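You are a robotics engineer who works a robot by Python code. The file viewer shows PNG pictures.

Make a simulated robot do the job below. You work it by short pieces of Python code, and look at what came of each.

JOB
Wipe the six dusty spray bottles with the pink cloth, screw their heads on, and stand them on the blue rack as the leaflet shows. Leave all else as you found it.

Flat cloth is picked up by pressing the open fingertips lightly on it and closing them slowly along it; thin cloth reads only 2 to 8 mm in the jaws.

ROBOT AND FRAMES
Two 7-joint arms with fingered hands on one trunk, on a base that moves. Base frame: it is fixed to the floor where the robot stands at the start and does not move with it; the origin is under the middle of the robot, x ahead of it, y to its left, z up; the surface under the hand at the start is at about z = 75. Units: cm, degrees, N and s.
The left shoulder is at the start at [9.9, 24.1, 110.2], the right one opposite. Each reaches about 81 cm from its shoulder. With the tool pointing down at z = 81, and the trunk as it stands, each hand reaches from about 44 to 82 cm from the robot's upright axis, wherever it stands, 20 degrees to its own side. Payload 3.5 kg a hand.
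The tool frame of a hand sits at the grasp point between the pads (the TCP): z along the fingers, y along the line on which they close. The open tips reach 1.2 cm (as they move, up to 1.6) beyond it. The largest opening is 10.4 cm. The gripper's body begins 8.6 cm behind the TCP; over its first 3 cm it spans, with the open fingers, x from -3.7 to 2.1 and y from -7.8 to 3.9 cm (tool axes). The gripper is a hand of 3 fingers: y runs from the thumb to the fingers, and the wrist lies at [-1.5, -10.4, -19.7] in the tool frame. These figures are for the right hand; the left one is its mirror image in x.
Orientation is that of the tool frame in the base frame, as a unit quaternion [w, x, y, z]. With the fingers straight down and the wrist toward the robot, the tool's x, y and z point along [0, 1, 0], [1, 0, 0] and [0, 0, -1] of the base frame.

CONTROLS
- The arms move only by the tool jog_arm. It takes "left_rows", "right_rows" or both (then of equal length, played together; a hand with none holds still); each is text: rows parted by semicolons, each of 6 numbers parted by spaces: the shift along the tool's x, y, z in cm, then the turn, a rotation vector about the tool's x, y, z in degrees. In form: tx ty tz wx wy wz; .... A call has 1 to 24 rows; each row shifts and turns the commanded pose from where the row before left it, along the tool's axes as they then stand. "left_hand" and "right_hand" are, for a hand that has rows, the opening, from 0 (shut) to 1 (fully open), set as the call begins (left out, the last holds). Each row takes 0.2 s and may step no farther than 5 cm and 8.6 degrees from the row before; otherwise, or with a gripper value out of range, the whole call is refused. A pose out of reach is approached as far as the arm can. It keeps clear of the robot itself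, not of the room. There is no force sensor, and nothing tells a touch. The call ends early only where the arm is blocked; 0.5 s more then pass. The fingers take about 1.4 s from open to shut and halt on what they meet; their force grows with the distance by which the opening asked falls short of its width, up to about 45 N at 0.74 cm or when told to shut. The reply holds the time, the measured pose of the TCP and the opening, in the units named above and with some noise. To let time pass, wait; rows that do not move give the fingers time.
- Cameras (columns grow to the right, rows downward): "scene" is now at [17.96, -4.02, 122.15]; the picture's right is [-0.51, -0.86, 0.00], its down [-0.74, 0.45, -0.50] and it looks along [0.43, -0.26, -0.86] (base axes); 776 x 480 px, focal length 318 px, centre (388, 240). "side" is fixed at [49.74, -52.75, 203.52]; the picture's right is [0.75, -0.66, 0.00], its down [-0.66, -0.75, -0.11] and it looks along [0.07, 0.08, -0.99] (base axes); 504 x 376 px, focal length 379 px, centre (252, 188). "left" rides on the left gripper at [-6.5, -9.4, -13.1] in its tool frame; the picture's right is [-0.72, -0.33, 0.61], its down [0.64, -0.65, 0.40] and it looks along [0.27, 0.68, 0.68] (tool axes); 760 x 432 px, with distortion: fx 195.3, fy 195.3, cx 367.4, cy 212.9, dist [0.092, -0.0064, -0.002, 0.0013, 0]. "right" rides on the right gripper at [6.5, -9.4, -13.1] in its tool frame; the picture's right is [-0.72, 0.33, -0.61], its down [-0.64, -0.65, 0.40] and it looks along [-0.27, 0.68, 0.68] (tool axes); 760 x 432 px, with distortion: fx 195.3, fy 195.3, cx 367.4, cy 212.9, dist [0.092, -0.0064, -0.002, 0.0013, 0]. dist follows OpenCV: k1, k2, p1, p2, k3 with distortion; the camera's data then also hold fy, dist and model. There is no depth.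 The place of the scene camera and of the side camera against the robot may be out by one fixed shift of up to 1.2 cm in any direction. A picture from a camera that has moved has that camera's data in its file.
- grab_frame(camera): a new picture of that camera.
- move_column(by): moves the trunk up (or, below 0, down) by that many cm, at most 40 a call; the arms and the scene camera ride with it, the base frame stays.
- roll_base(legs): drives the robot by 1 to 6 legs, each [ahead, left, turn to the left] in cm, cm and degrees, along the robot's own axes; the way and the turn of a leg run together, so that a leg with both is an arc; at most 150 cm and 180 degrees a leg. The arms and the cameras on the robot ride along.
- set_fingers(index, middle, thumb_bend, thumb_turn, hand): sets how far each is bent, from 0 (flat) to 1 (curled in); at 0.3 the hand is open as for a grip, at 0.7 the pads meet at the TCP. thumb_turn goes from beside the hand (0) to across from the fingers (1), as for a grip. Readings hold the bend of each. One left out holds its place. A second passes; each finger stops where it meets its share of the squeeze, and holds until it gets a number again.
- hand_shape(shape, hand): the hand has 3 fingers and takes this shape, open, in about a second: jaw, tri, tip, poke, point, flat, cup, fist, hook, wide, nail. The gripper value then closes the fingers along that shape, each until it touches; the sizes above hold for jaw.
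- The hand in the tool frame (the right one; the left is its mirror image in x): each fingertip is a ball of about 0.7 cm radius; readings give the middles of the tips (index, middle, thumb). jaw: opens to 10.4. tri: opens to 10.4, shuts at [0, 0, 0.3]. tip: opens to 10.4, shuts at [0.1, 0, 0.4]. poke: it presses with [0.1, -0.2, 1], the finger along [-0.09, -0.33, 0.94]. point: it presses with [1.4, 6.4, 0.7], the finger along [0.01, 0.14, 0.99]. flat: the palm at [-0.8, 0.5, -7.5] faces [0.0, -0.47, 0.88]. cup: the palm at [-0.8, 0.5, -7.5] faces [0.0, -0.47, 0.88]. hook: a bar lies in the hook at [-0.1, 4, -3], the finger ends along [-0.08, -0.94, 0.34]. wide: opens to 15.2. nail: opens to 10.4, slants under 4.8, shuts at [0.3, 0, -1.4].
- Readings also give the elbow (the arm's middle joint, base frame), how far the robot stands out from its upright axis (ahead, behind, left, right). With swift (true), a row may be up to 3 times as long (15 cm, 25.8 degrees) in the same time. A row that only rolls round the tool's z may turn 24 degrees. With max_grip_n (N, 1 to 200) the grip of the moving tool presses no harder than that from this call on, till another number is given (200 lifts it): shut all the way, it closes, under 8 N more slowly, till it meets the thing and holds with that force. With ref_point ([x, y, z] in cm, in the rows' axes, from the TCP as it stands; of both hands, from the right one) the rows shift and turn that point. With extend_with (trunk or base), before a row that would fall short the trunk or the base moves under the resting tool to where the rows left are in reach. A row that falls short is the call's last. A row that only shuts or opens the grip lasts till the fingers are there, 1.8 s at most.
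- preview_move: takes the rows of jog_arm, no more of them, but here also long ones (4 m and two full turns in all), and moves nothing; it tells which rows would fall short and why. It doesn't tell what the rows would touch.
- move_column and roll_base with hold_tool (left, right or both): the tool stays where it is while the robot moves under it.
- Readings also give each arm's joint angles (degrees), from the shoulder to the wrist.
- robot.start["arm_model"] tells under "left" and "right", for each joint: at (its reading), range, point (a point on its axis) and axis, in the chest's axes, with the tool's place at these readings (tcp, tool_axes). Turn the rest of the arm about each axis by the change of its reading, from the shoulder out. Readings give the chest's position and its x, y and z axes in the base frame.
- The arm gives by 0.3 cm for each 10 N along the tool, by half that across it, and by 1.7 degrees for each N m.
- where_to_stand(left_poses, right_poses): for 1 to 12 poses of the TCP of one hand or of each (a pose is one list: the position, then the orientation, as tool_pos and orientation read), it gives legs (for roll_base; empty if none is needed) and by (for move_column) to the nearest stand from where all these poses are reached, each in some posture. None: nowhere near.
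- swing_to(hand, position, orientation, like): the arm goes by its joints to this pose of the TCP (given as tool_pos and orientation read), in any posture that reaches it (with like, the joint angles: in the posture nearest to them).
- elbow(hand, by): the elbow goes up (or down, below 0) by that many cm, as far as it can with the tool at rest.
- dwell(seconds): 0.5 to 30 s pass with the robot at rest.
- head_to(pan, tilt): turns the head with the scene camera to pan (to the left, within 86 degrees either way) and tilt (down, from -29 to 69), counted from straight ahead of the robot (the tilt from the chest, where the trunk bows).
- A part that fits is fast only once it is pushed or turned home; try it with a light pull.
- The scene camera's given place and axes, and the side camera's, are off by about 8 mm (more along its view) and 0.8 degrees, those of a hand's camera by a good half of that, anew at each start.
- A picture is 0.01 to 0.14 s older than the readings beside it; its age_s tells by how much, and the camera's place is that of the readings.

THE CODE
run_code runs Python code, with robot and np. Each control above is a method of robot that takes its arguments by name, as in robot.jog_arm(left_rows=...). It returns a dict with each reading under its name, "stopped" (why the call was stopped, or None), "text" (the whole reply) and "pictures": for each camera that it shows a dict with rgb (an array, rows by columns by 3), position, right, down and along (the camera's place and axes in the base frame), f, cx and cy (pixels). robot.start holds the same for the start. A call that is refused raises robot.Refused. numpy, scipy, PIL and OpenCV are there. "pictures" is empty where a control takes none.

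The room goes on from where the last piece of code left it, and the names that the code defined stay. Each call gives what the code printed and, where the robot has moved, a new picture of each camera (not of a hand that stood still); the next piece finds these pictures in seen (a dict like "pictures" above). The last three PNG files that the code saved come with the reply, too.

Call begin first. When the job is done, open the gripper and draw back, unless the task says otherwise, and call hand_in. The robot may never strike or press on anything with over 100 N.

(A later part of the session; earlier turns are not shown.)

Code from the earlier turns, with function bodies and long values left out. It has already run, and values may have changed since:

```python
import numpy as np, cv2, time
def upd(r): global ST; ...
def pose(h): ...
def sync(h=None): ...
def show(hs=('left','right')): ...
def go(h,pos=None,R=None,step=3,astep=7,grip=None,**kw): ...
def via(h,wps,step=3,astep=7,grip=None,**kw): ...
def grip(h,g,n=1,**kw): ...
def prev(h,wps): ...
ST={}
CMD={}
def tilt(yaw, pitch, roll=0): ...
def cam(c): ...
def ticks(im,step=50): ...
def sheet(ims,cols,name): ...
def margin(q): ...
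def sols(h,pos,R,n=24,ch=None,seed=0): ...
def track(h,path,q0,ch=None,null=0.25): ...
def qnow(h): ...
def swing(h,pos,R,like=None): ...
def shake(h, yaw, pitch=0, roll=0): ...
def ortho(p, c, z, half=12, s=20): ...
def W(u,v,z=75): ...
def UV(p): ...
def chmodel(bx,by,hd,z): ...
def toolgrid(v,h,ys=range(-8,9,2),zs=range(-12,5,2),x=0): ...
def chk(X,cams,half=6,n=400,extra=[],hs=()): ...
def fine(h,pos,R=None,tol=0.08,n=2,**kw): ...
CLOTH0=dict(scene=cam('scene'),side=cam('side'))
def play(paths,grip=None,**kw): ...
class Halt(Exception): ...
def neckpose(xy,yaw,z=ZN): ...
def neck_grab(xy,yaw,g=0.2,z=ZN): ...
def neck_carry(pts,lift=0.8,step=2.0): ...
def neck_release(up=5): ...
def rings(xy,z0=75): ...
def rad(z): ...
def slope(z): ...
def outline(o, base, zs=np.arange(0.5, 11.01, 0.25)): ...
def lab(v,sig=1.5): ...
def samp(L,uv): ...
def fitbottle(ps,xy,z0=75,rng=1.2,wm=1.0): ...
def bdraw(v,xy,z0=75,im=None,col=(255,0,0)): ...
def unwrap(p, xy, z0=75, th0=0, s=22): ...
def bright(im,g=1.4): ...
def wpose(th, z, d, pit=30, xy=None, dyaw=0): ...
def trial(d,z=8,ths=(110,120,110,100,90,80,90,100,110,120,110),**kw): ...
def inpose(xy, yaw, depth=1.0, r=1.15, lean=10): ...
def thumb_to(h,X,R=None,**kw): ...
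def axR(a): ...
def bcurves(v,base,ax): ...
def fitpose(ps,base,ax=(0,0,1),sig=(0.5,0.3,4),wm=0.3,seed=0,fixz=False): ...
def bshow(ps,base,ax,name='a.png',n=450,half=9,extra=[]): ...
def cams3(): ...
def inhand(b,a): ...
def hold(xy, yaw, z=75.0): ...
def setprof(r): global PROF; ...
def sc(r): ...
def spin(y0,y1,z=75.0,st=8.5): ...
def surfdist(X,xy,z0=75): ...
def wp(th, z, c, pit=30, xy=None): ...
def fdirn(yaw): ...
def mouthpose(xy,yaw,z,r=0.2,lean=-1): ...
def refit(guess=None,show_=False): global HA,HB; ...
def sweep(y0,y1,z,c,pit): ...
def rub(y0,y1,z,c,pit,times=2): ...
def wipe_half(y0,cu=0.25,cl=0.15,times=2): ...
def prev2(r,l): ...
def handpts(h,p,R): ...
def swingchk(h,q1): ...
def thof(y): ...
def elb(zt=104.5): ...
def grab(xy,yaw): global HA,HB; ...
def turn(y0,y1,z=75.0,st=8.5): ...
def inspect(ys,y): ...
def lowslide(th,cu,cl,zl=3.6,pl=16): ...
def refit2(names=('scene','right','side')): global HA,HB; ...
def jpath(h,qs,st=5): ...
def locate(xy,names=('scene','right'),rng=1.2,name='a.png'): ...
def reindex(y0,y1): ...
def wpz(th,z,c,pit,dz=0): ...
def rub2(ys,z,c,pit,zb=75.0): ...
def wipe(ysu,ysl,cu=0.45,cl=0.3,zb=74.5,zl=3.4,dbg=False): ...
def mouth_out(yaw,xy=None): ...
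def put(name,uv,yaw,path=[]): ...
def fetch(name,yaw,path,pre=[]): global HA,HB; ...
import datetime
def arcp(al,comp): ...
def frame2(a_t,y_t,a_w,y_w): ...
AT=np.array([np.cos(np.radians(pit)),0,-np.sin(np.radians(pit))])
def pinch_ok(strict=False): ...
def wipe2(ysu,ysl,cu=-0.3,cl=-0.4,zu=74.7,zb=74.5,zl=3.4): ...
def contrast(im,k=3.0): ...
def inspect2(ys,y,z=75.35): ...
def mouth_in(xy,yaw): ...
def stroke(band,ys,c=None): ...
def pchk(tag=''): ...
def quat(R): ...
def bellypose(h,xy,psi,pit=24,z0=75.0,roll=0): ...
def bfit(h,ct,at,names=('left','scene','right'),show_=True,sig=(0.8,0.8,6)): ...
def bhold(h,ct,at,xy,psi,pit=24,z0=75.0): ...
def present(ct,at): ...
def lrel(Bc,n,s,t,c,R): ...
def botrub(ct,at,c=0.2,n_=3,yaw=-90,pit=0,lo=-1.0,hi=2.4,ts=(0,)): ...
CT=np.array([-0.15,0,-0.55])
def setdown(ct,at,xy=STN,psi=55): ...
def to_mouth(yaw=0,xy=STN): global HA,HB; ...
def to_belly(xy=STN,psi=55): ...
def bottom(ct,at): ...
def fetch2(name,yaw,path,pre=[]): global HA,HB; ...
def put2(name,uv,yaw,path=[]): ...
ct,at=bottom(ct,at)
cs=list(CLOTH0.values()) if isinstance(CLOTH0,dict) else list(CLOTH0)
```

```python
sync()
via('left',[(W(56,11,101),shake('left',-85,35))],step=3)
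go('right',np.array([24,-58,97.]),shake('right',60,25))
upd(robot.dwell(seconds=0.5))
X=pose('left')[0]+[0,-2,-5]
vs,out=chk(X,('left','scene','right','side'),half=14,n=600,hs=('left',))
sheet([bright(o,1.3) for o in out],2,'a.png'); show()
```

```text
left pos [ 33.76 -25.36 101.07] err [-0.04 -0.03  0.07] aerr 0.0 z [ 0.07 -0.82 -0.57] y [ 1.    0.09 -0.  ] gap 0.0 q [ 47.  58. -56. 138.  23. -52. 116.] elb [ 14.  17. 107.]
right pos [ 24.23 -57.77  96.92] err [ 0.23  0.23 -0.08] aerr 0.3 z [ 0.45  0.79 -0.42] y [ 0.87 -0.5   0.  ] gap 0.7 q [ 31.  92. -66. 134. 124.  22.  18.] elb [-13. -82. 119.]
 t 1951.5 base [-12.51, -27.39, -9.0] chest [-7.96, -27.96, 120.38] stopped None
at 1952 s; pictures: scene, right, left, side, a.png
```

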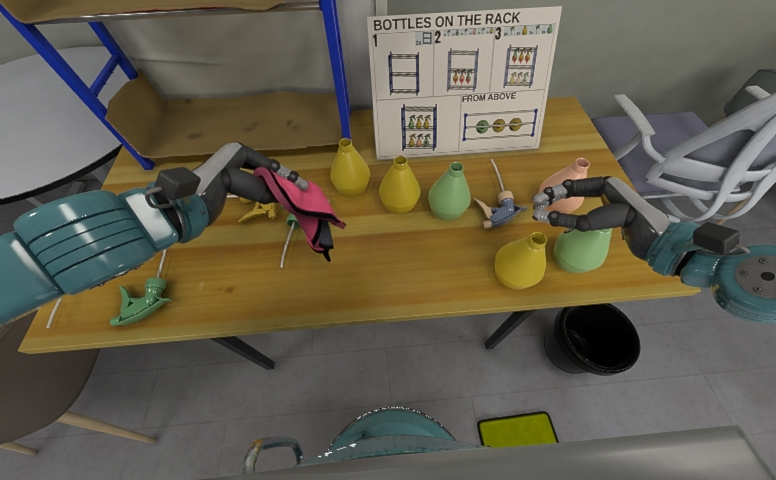

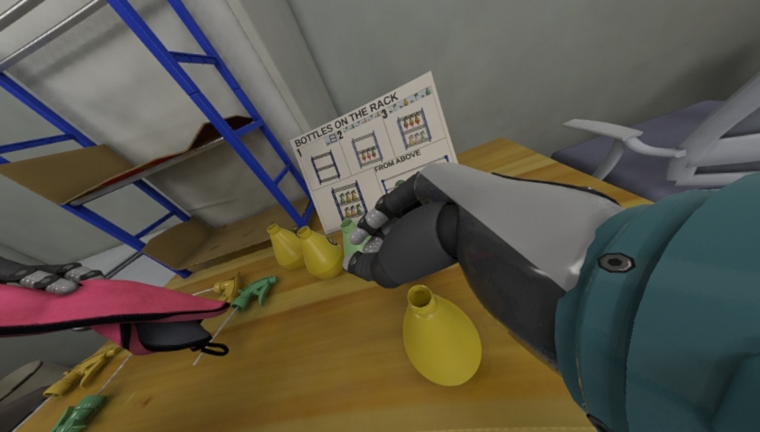

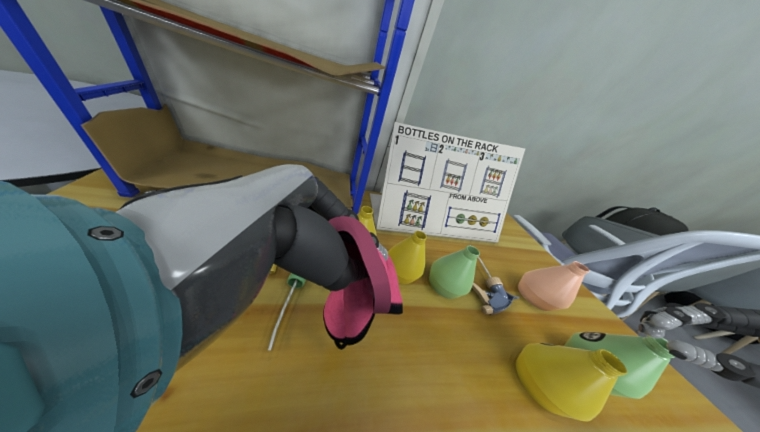

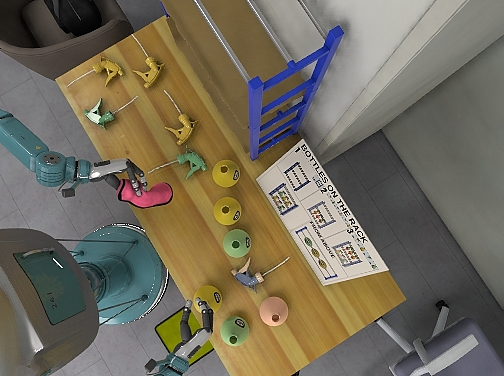

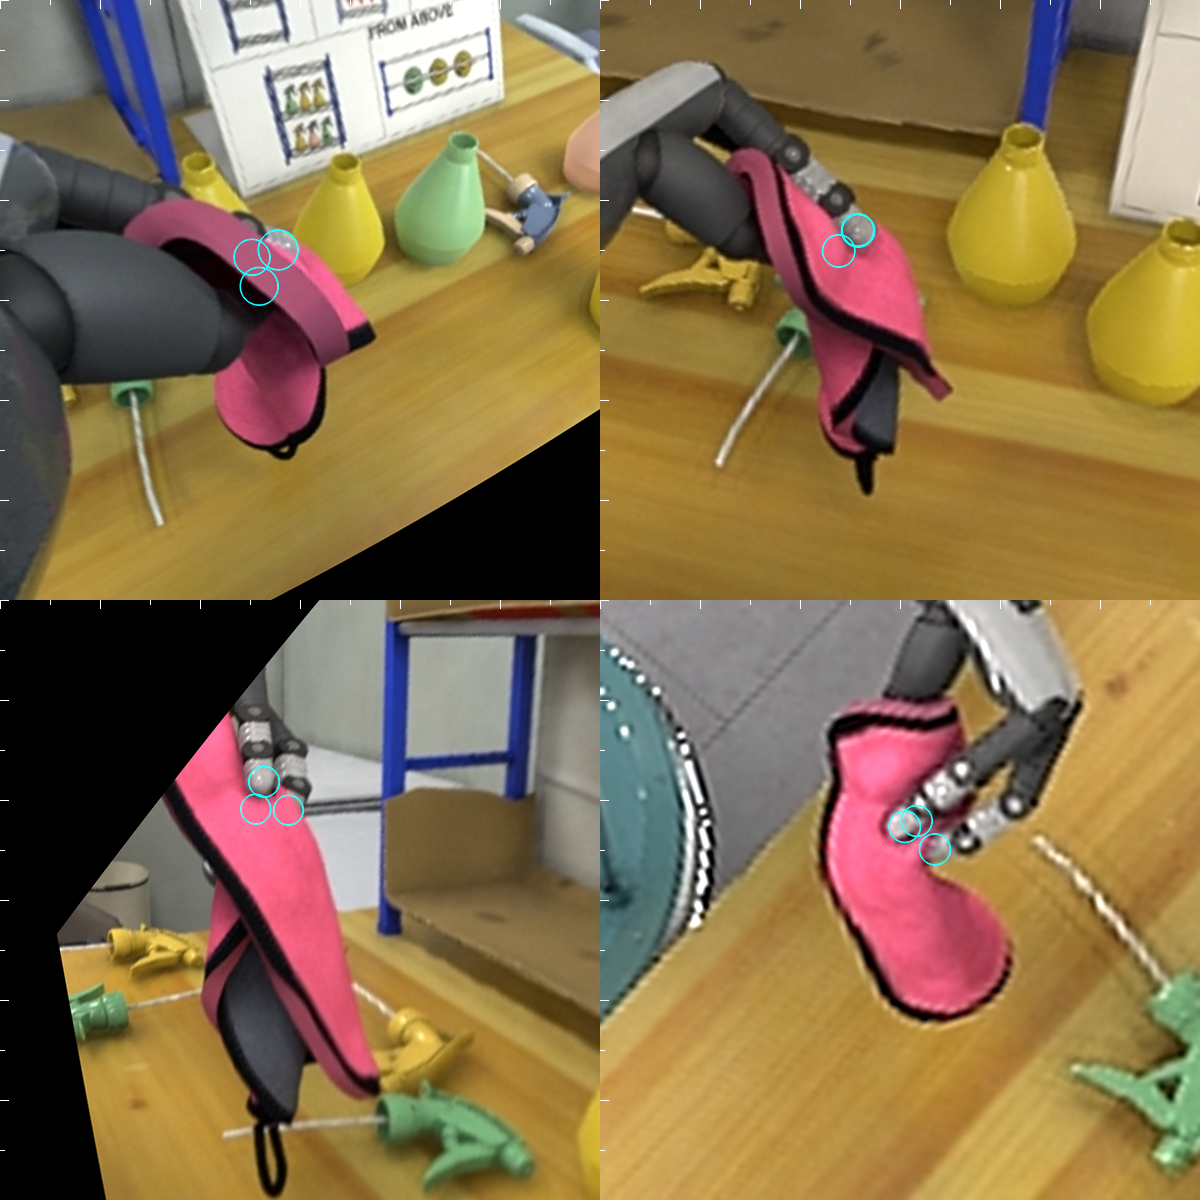

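```python
go('right',np.array([22,-66,102.]),shake('right',45,30))
Rl=shake('left',-92,30)
wps=[(W(65,3.5,97),Rl),(W(65,3.5,90.5),Rl),(W(65,6,87),Rl),(W(65,10.5,83.5),Rl),(W(65,15,80.5),Rl)]
print(prev('left',wps))
via('left',wps,step=2)
X=W(70,8,78)
vs,out=chk(X,('left','scene','right','side'),half=15,n=600,hs=('left',))
sheet([bright(o,1.3) for o in out],2,'a.png'); show()
```

```text
every row is in reach
left fingertips at the last pose, as now bent (base frame): [[35.3, -34.8, 81.2], [36.8, -34.8, 79.6], [35.5, -34.0, 79.7]]
left pos [ 36.15 -34.48  80.85] err [-0.21  0.36  0.35] aerr 0.3 z [-0.03 -0.86 -0.5 ] y [ 1.   -0.04 -0.  ] gap 0.0 q [ 35.  33. -66.  95.  -5. -18. 119.] elb [13.  8. 97.]
right pos [ 22.34 -65.88 101.83] err [ 0.34  0.12 -0.17] aerr 0.1 z [ 0.61  0.61 -0.5 ] y [ 0.71 -0.71 -0.  ] gap 0.7 q [ 33. 111. -66. 142. 138.  28.  19.] elb [-17. -80. 128.]
 t 1960.1 base [-12.51, -27.39, -9.0] chest [-7.77, -27.89, 120.5] stopped None
at 1960 s; pictures: scene, right, left, side, a.png
```

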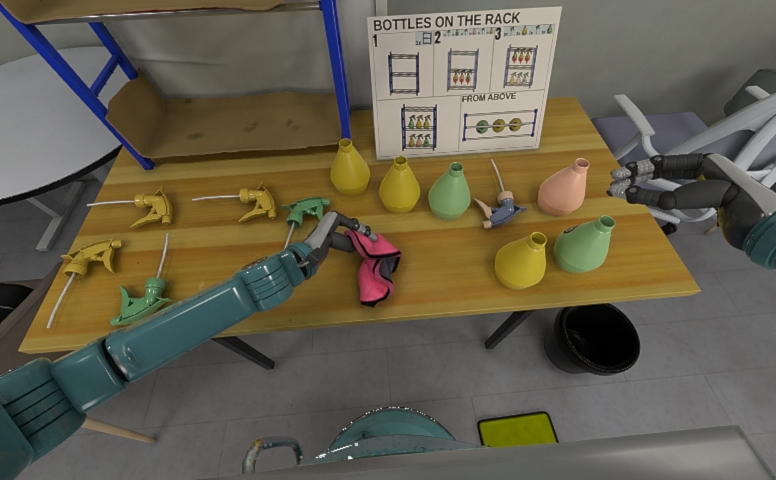

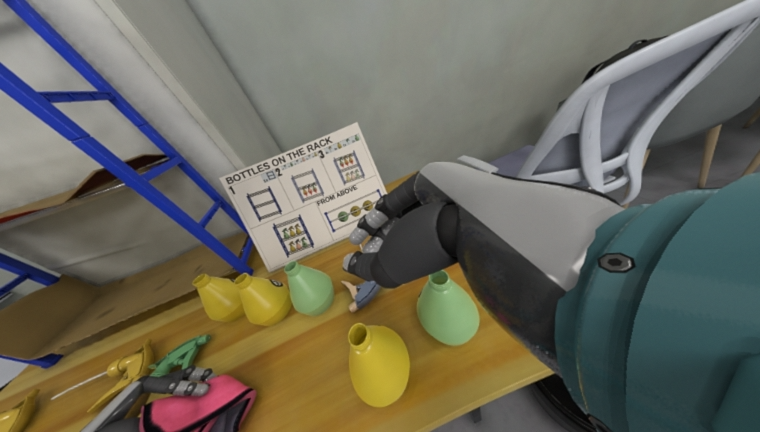

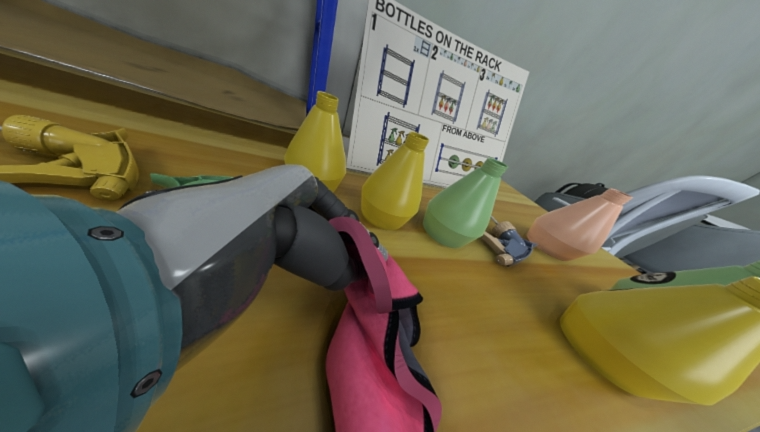

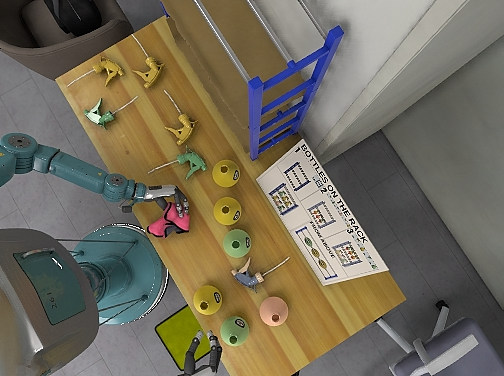

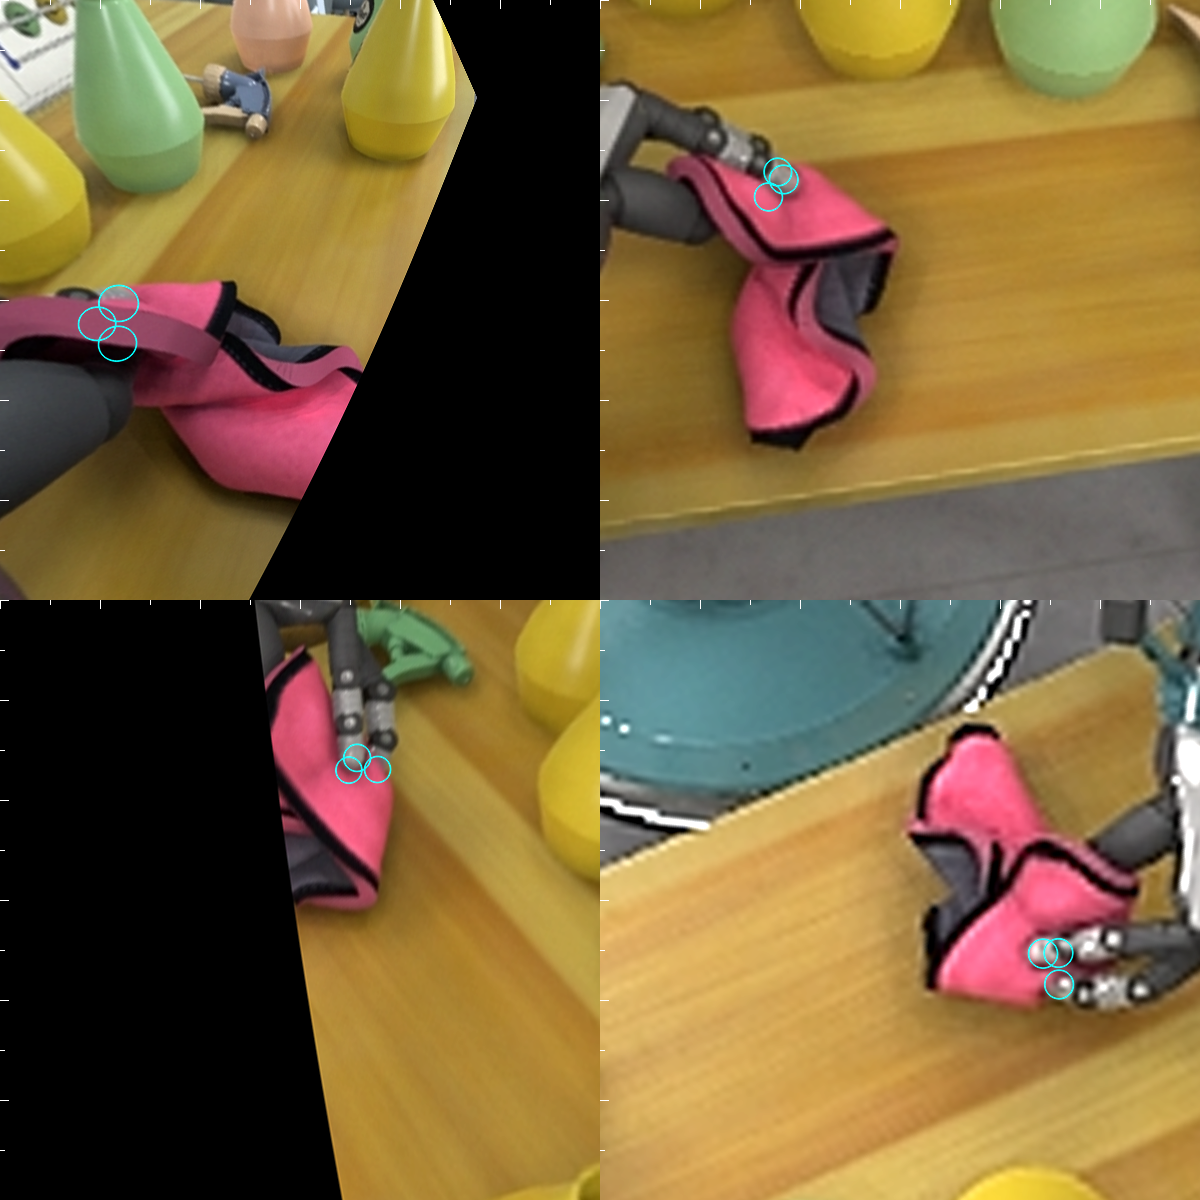

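```python
via('left',[(W(69,15.5,80),Rl)],step=1.5)
grip('left',0.55); upd(robot.dwell(seconds=0.6))
p,R=CMD['left']
via('left',[(p-3*R[:,2]+[0,1,0],R),(p-7*R[:,2]+[0,3,1],R),(p-10*R[:,2]+[0,4,5],R)],step=1.5)
X=W(70,8,77)
vs,out=chk(X,('left','scene','right','side'),half=15,n=600,hs=('left',))
sheet([bright(o,1.3) for o in out],2,'a.png'); show()
```

```text
left pos [ 36.55 -26.03  90.05] err [0.01 0.18 0.05] aerr 0.3 z [-0.03 -0.86 -0.5 ] y [ 1.   -0.04 -0.  ] gap 5.69 q [ 45.  55. -70. 115.   8. -21. 121.] elb [ 14.  16. 105.]
right pos [ 22.36 -65.89 101.83] err [ 0.36  0.11 -0.17] aerr 0.2 z [ 0.61  0.61 -0.5 ] y [ 0.71 -0.71  0.  ] gap 0.7 q [ 34. 112. -66. 142. 138.  28.  19.] elb [-17. -80. 128.]
 t 1966.2 base [-12.51, -27.39, -9.0] chest [-7.92, -27.86, 120.34] stopped None
at 1966 s; pictures: scene, left, side, a.png
```

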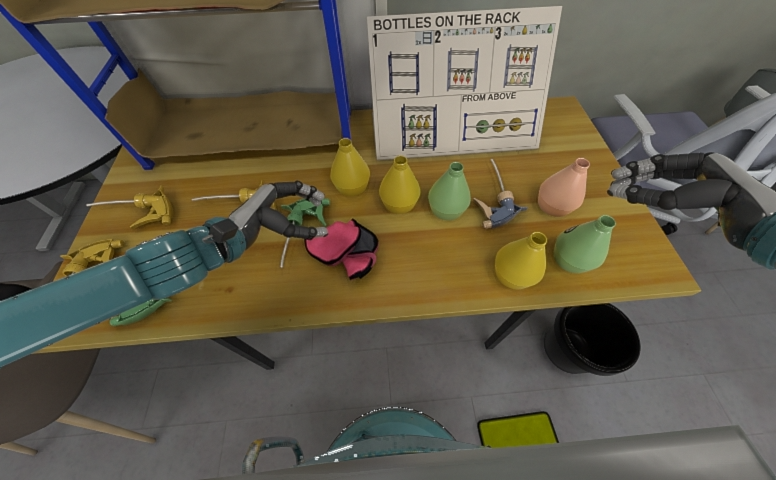

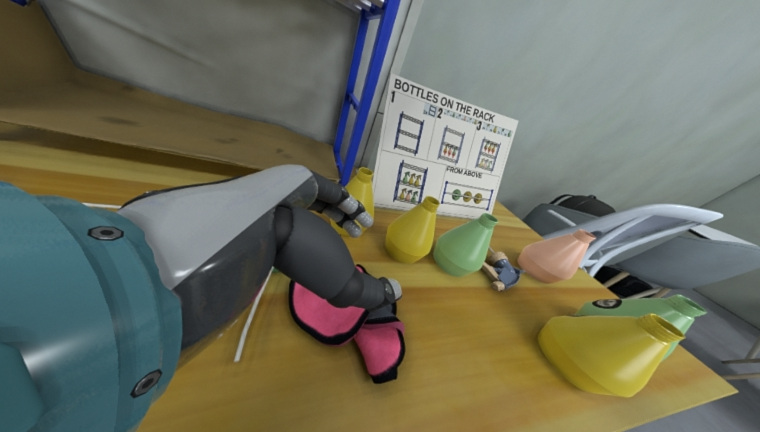

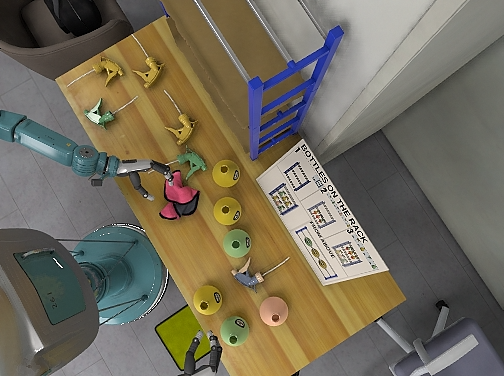

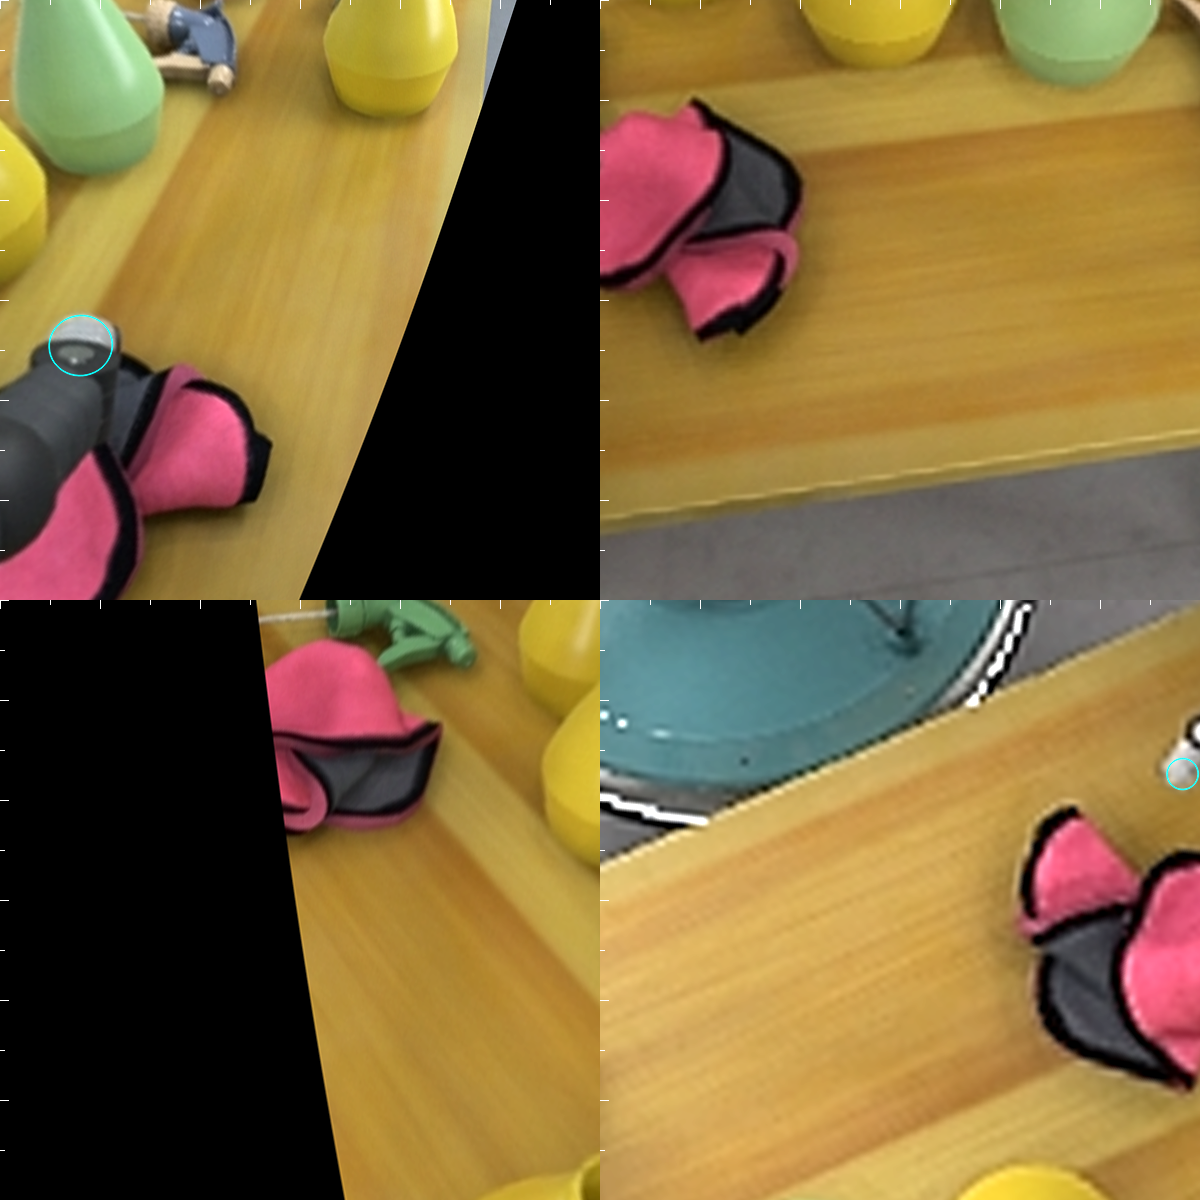

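```python
print(prev('left',[(W(56,14,95),tilt(-60,15))]))
via('left',[(W(52,14,96),tilt(-60,15))],step=3)
X=W(59,13,77)
ps=[cam(c) for c in ('scene','left','side')]
sheet([ticks(bright(ortho(p,X,76.5,12,25),1.3)) for p in ps],3,'a.png')
vs,out=chk(X,('left','scene','right'),half=11,n=600)
sheet([bright(o,1.3) for o in out],3,'b.png'); show()
```

```text
every row is in reach
left fingertips at the last pose, as now bent (base frame): [[38.0, -29.0, 95.7], [39.4, -28.1, 95.7], [35.0, -22.6, 94.0]]
left pos [ 37.36 -21.58  96.19] err [-0.03  0.26  0.19] aerr 0.4 z [ 0.13 -0.23 -0.97] y [ 0.49 -0.83  0.26] gap 5.69 q [ 123.   50. -138.  119.   37.  -11.   61.] elb [ 21.  14. 127.]
right pos [ 22.34 -65.88 101.83] err [ 0.34  0.12 -0.17] aerr 0.2 z [ 0.61  0.61 -0.5 ] y [ 0.71 -0.71  0.  ] gap 0.7 q [ 34. 112. -66. 142. 138.  28.  19.] elb [-17. -80. 128.]
 t 1969.2 base [-12.51, -27.39, -9.0] chest [-7.93, -27.84, 120.34] stopped None
at 1969 s; pictures: scene, left, side, a.png, b.png
```

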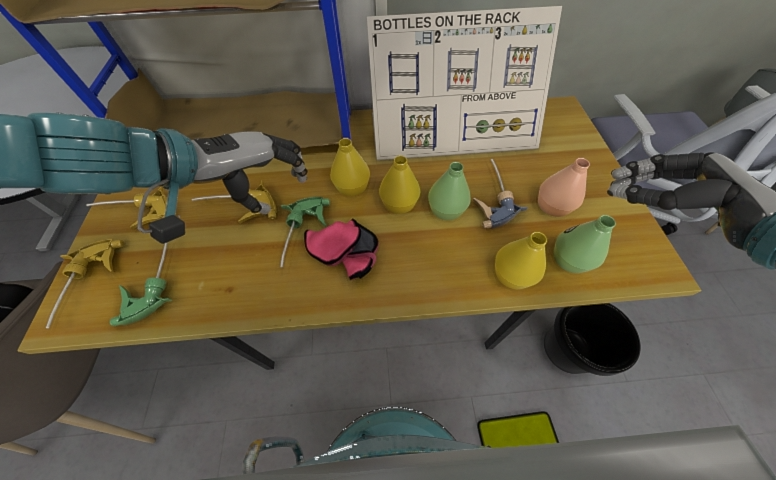

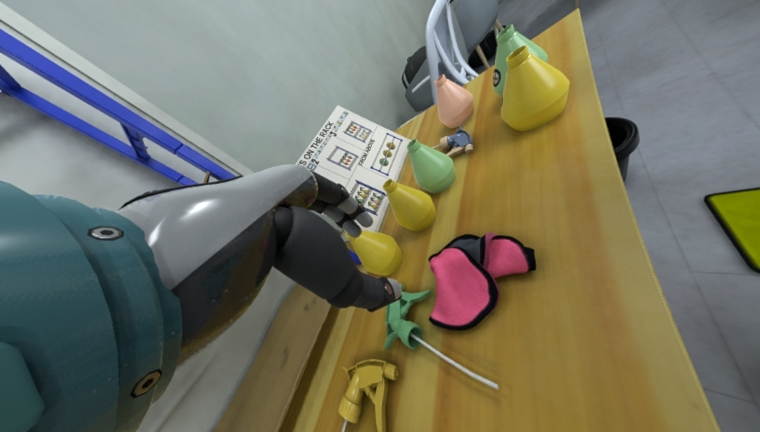

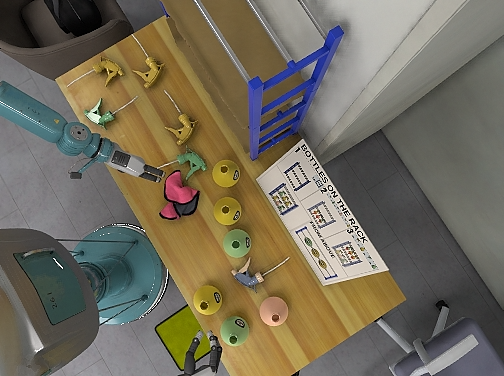

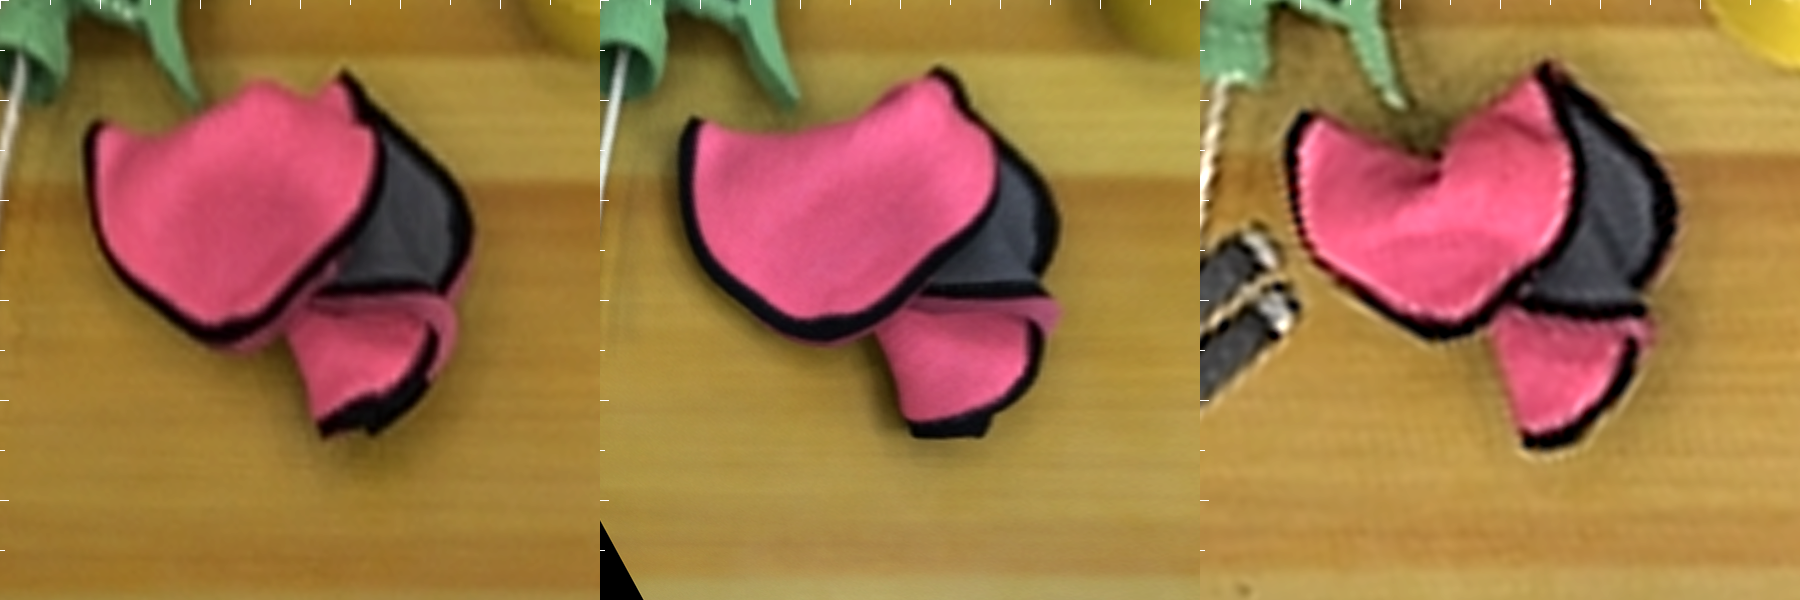

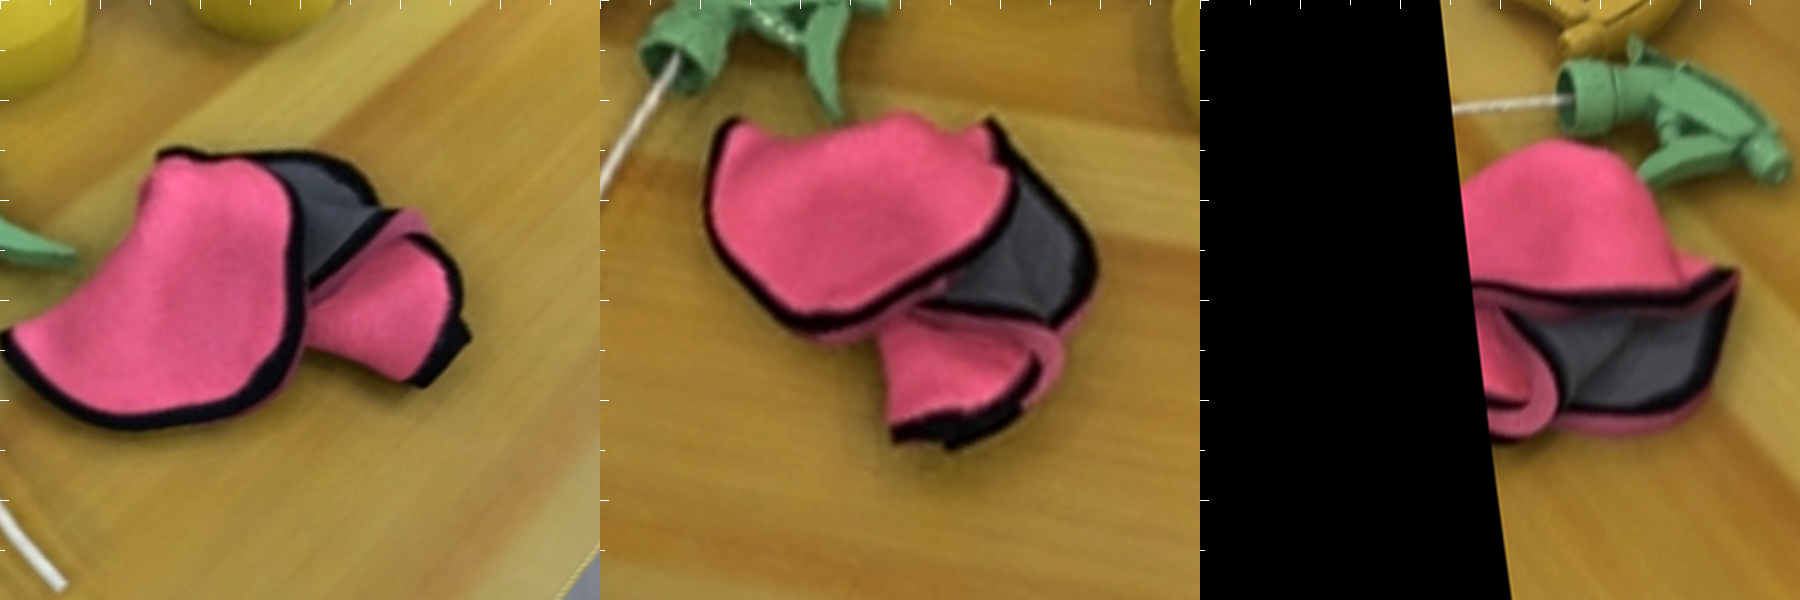

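```python
sync()
Rl=tilt(-20,0); c0=W(58.8,15.8)
print(prev('left',[(c0+[0,0,10],Rl),(c0+[0,0,1.8],Rl),(W(70.8,7.5,79),Rl)]))
via('left',[(c0+[0,0,12],Rl)],grip=0.7)
z=ST['left_elbow'][2]
if z>112: upd(robot.elbow(hand='left',by=float(108-z)))
show(('left',))
via('left',[(c0+[0,0,2.3],Rl)],step=2)
grip('left',0.0,max_grip_n=8); print(ST['left_finger_gap'],ST['left_fingertips'])
via('left',[(c0+[0,0,5.5],Rl),(W(71,7.5,80.5),Rl),(W(71,7.5,78),Rl)],step=2)
X=W(70,8,77)
vs,out=chk(X,('left','scene','side'),half=14,n=550,hs=('left',))
sheet([bright(o,1.3) for o in out],3,'a.png'); show()
```

```text
every row is in reach
left fingertips at the last pose, as now bent (base frame): [[31.1, -41.2, 78.5], [31.7, -39.6, 78.5], [24.5, -38.1, 78.6]]
left pos [ 38.05 -28.8   87.06] err [-0.06  0.04  0.06] aerr 0.4 z [-0.  0. -1.] y [ 0.94 -0.34 -0.  ] gap 7.12 q [ 72.  29. -85. 108.  32. -76.  71.] elb [ 25.   4. 108.]
 t 1972.5 base [-12.51, -27.39, -9.0] chest [-7.89, -27.92, 120.31] stopped None
5.74 [[-0.64, 3.44, 0.4], [1.12, 3.61, 0.39], [-0.11, -3.67, 0.31]]
left pos [ 27.68 -39.55  77.74] err [-0.35  0.06 -0.26] aerr 0.4 z [-0.  0. -1.] y [ 0.94 -0.34 -0.  ] gap 0.02 q [ 58.   8. -93.  96.  14. -82.  83.] elb [ 21.  -7. 101.]
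right pos [ 22.35 -65.88 101.82] err [ 0.01  0.   -0.01] aerr 0.1 z [ 0.61  0.62 -0.5 ] y [ 0.71 -0.71 -0.  ] gap 0.7 q [ 33. 111. -66. 142. 138.  28.  19.] elb [-17. -80. 128.]
 t 1977.4 base [-12.51, -27.39, -9.0] chest [-7.91, -27.91, 120.35] stopped None
at 1977 s; pictures: scene, left, side, a.png
```

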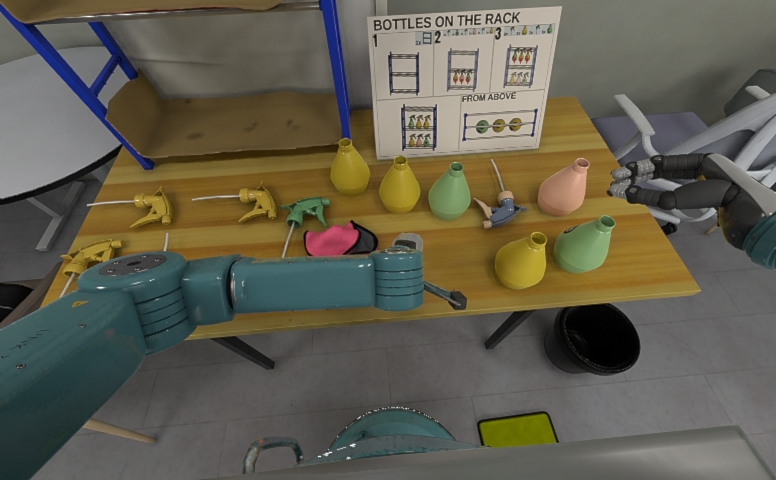

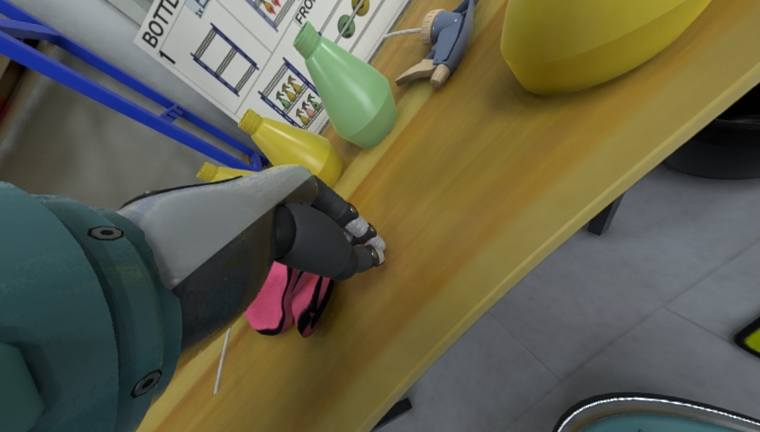

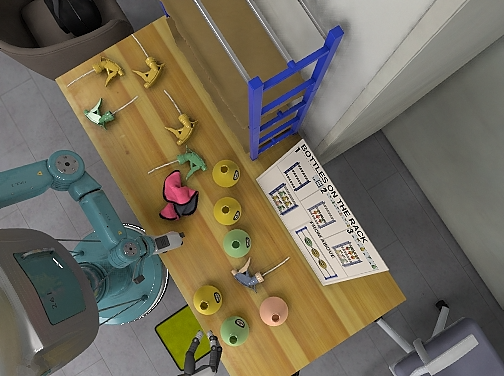

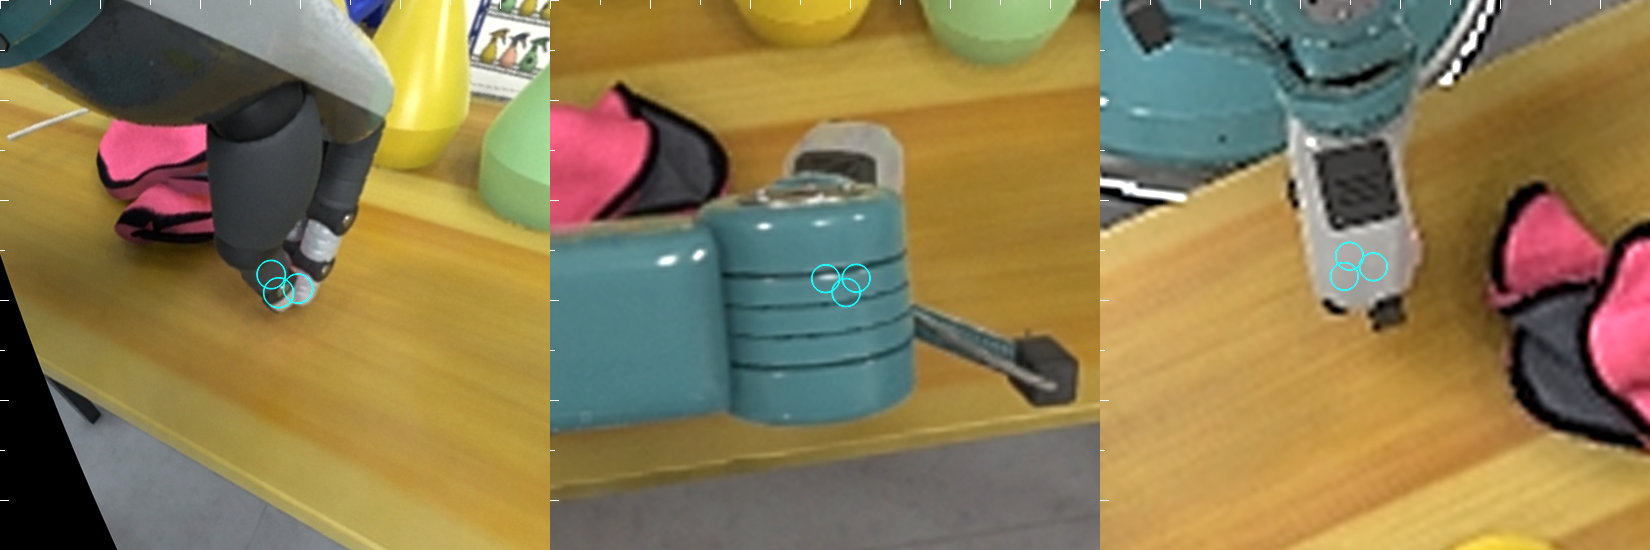

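```python
via('left',[(W(71,7.5,84),Rl),(c0+[0,0,9],Rl)],grip=0.7,max_grip_n=25)
via('left',[(c0+[0,0,2.7],Rl)],step=2)
for g in (0.5,0.3,0.12,0.0):
    grip('left',g); print(ST['left_finger_gap'],end=' ')
go('left',c0+[0,0,5.5],step=1.5); print(ST['left_finger_gap'],ST['left_fingertips'])
vs,out=chk(c0+[0,0,3],('left','scene','side'),half=14,n=550,hs=('left',))
sheet([bright(o,1.3) for o in out],3,'a.png')
```

```text
5.65 2.42 1.53 1.22 0.94 [[-0.16, 1.21, 0.38], [1.08, 0.84, 0.27], [-0.07, -0.9, 0.04]]
at 1985 s; pictures: scene, left, side, a.png
```

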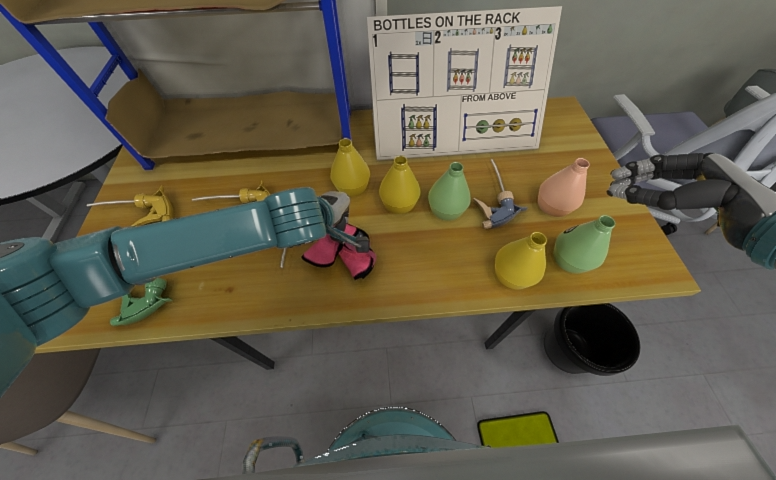

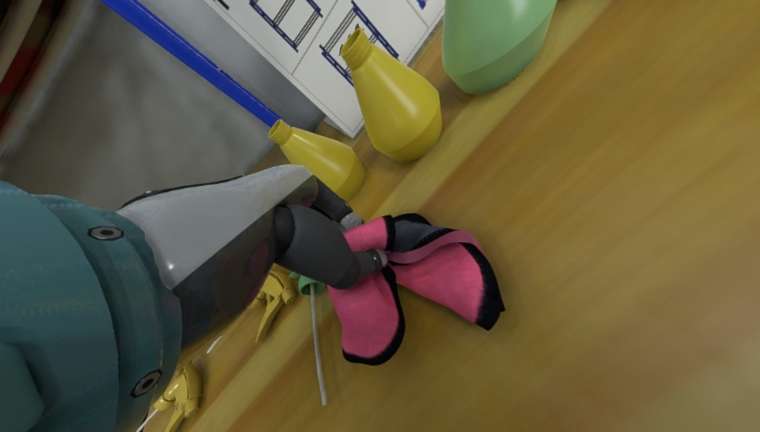

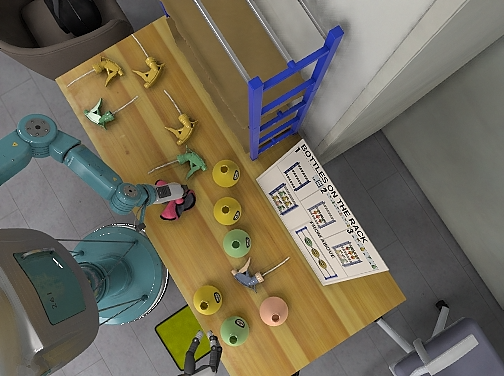

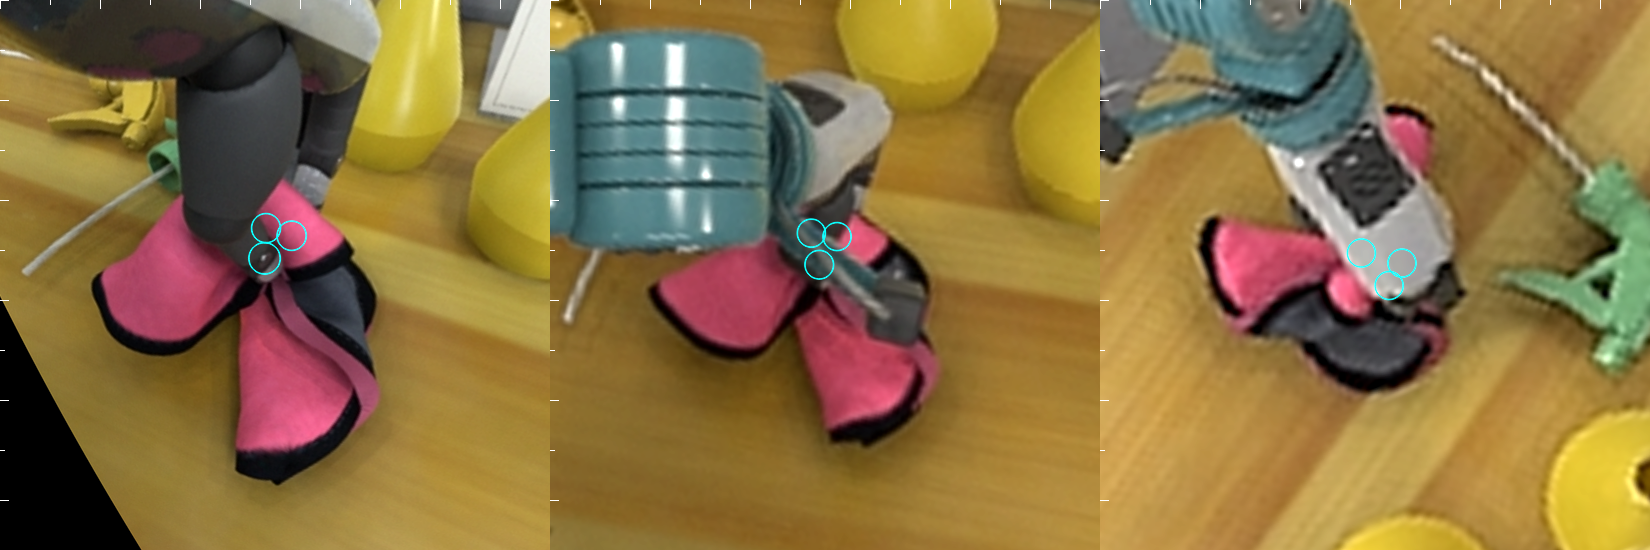

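```python
via('left',[(c0+[0,0,14],Rl),(W(68,10,98),tilt(-40,10))],step=3)
go('right',np.array([24,-60,99.]),tilt(70,30))
X=pose('left')[0]+[0,0,-8]
vs,out=chk(X,('left','scene','right'),half=14,n=600,hs=('left',))
sheet([bright(o,1.3) for o in out],3,'a.png'); show()
```

```text
left pos [ 30.96 -36.85  97.87] err [ 0.    0.18 -0.13] aerr 0.3 z [ 0.13 -0.11 -0.99] y [ 0.75 -0.64  0.17] gap 0.84 q [ 77.  23. -80. 123.  33. -81.  65.] elb [ 26.   0. 111.]
right pos [ 24.13 -60.17  99.01] err [ 0.13 -0.17  0.01] aerr 0.3 z [ 0.17  0.46 -0.87] y [0.3  0.82 0.49] gap 0.7 q [ 38.  78. -40. 104. -36.  58.  98.] elb [ -9. -82. 115.]
 t 1990.3 base [-12.51, -27.39, -9.0] chest [-7.98, -27.95, 120.45] stopped None
at 1991 s; pictures: scene, right, left, side, a.png
```

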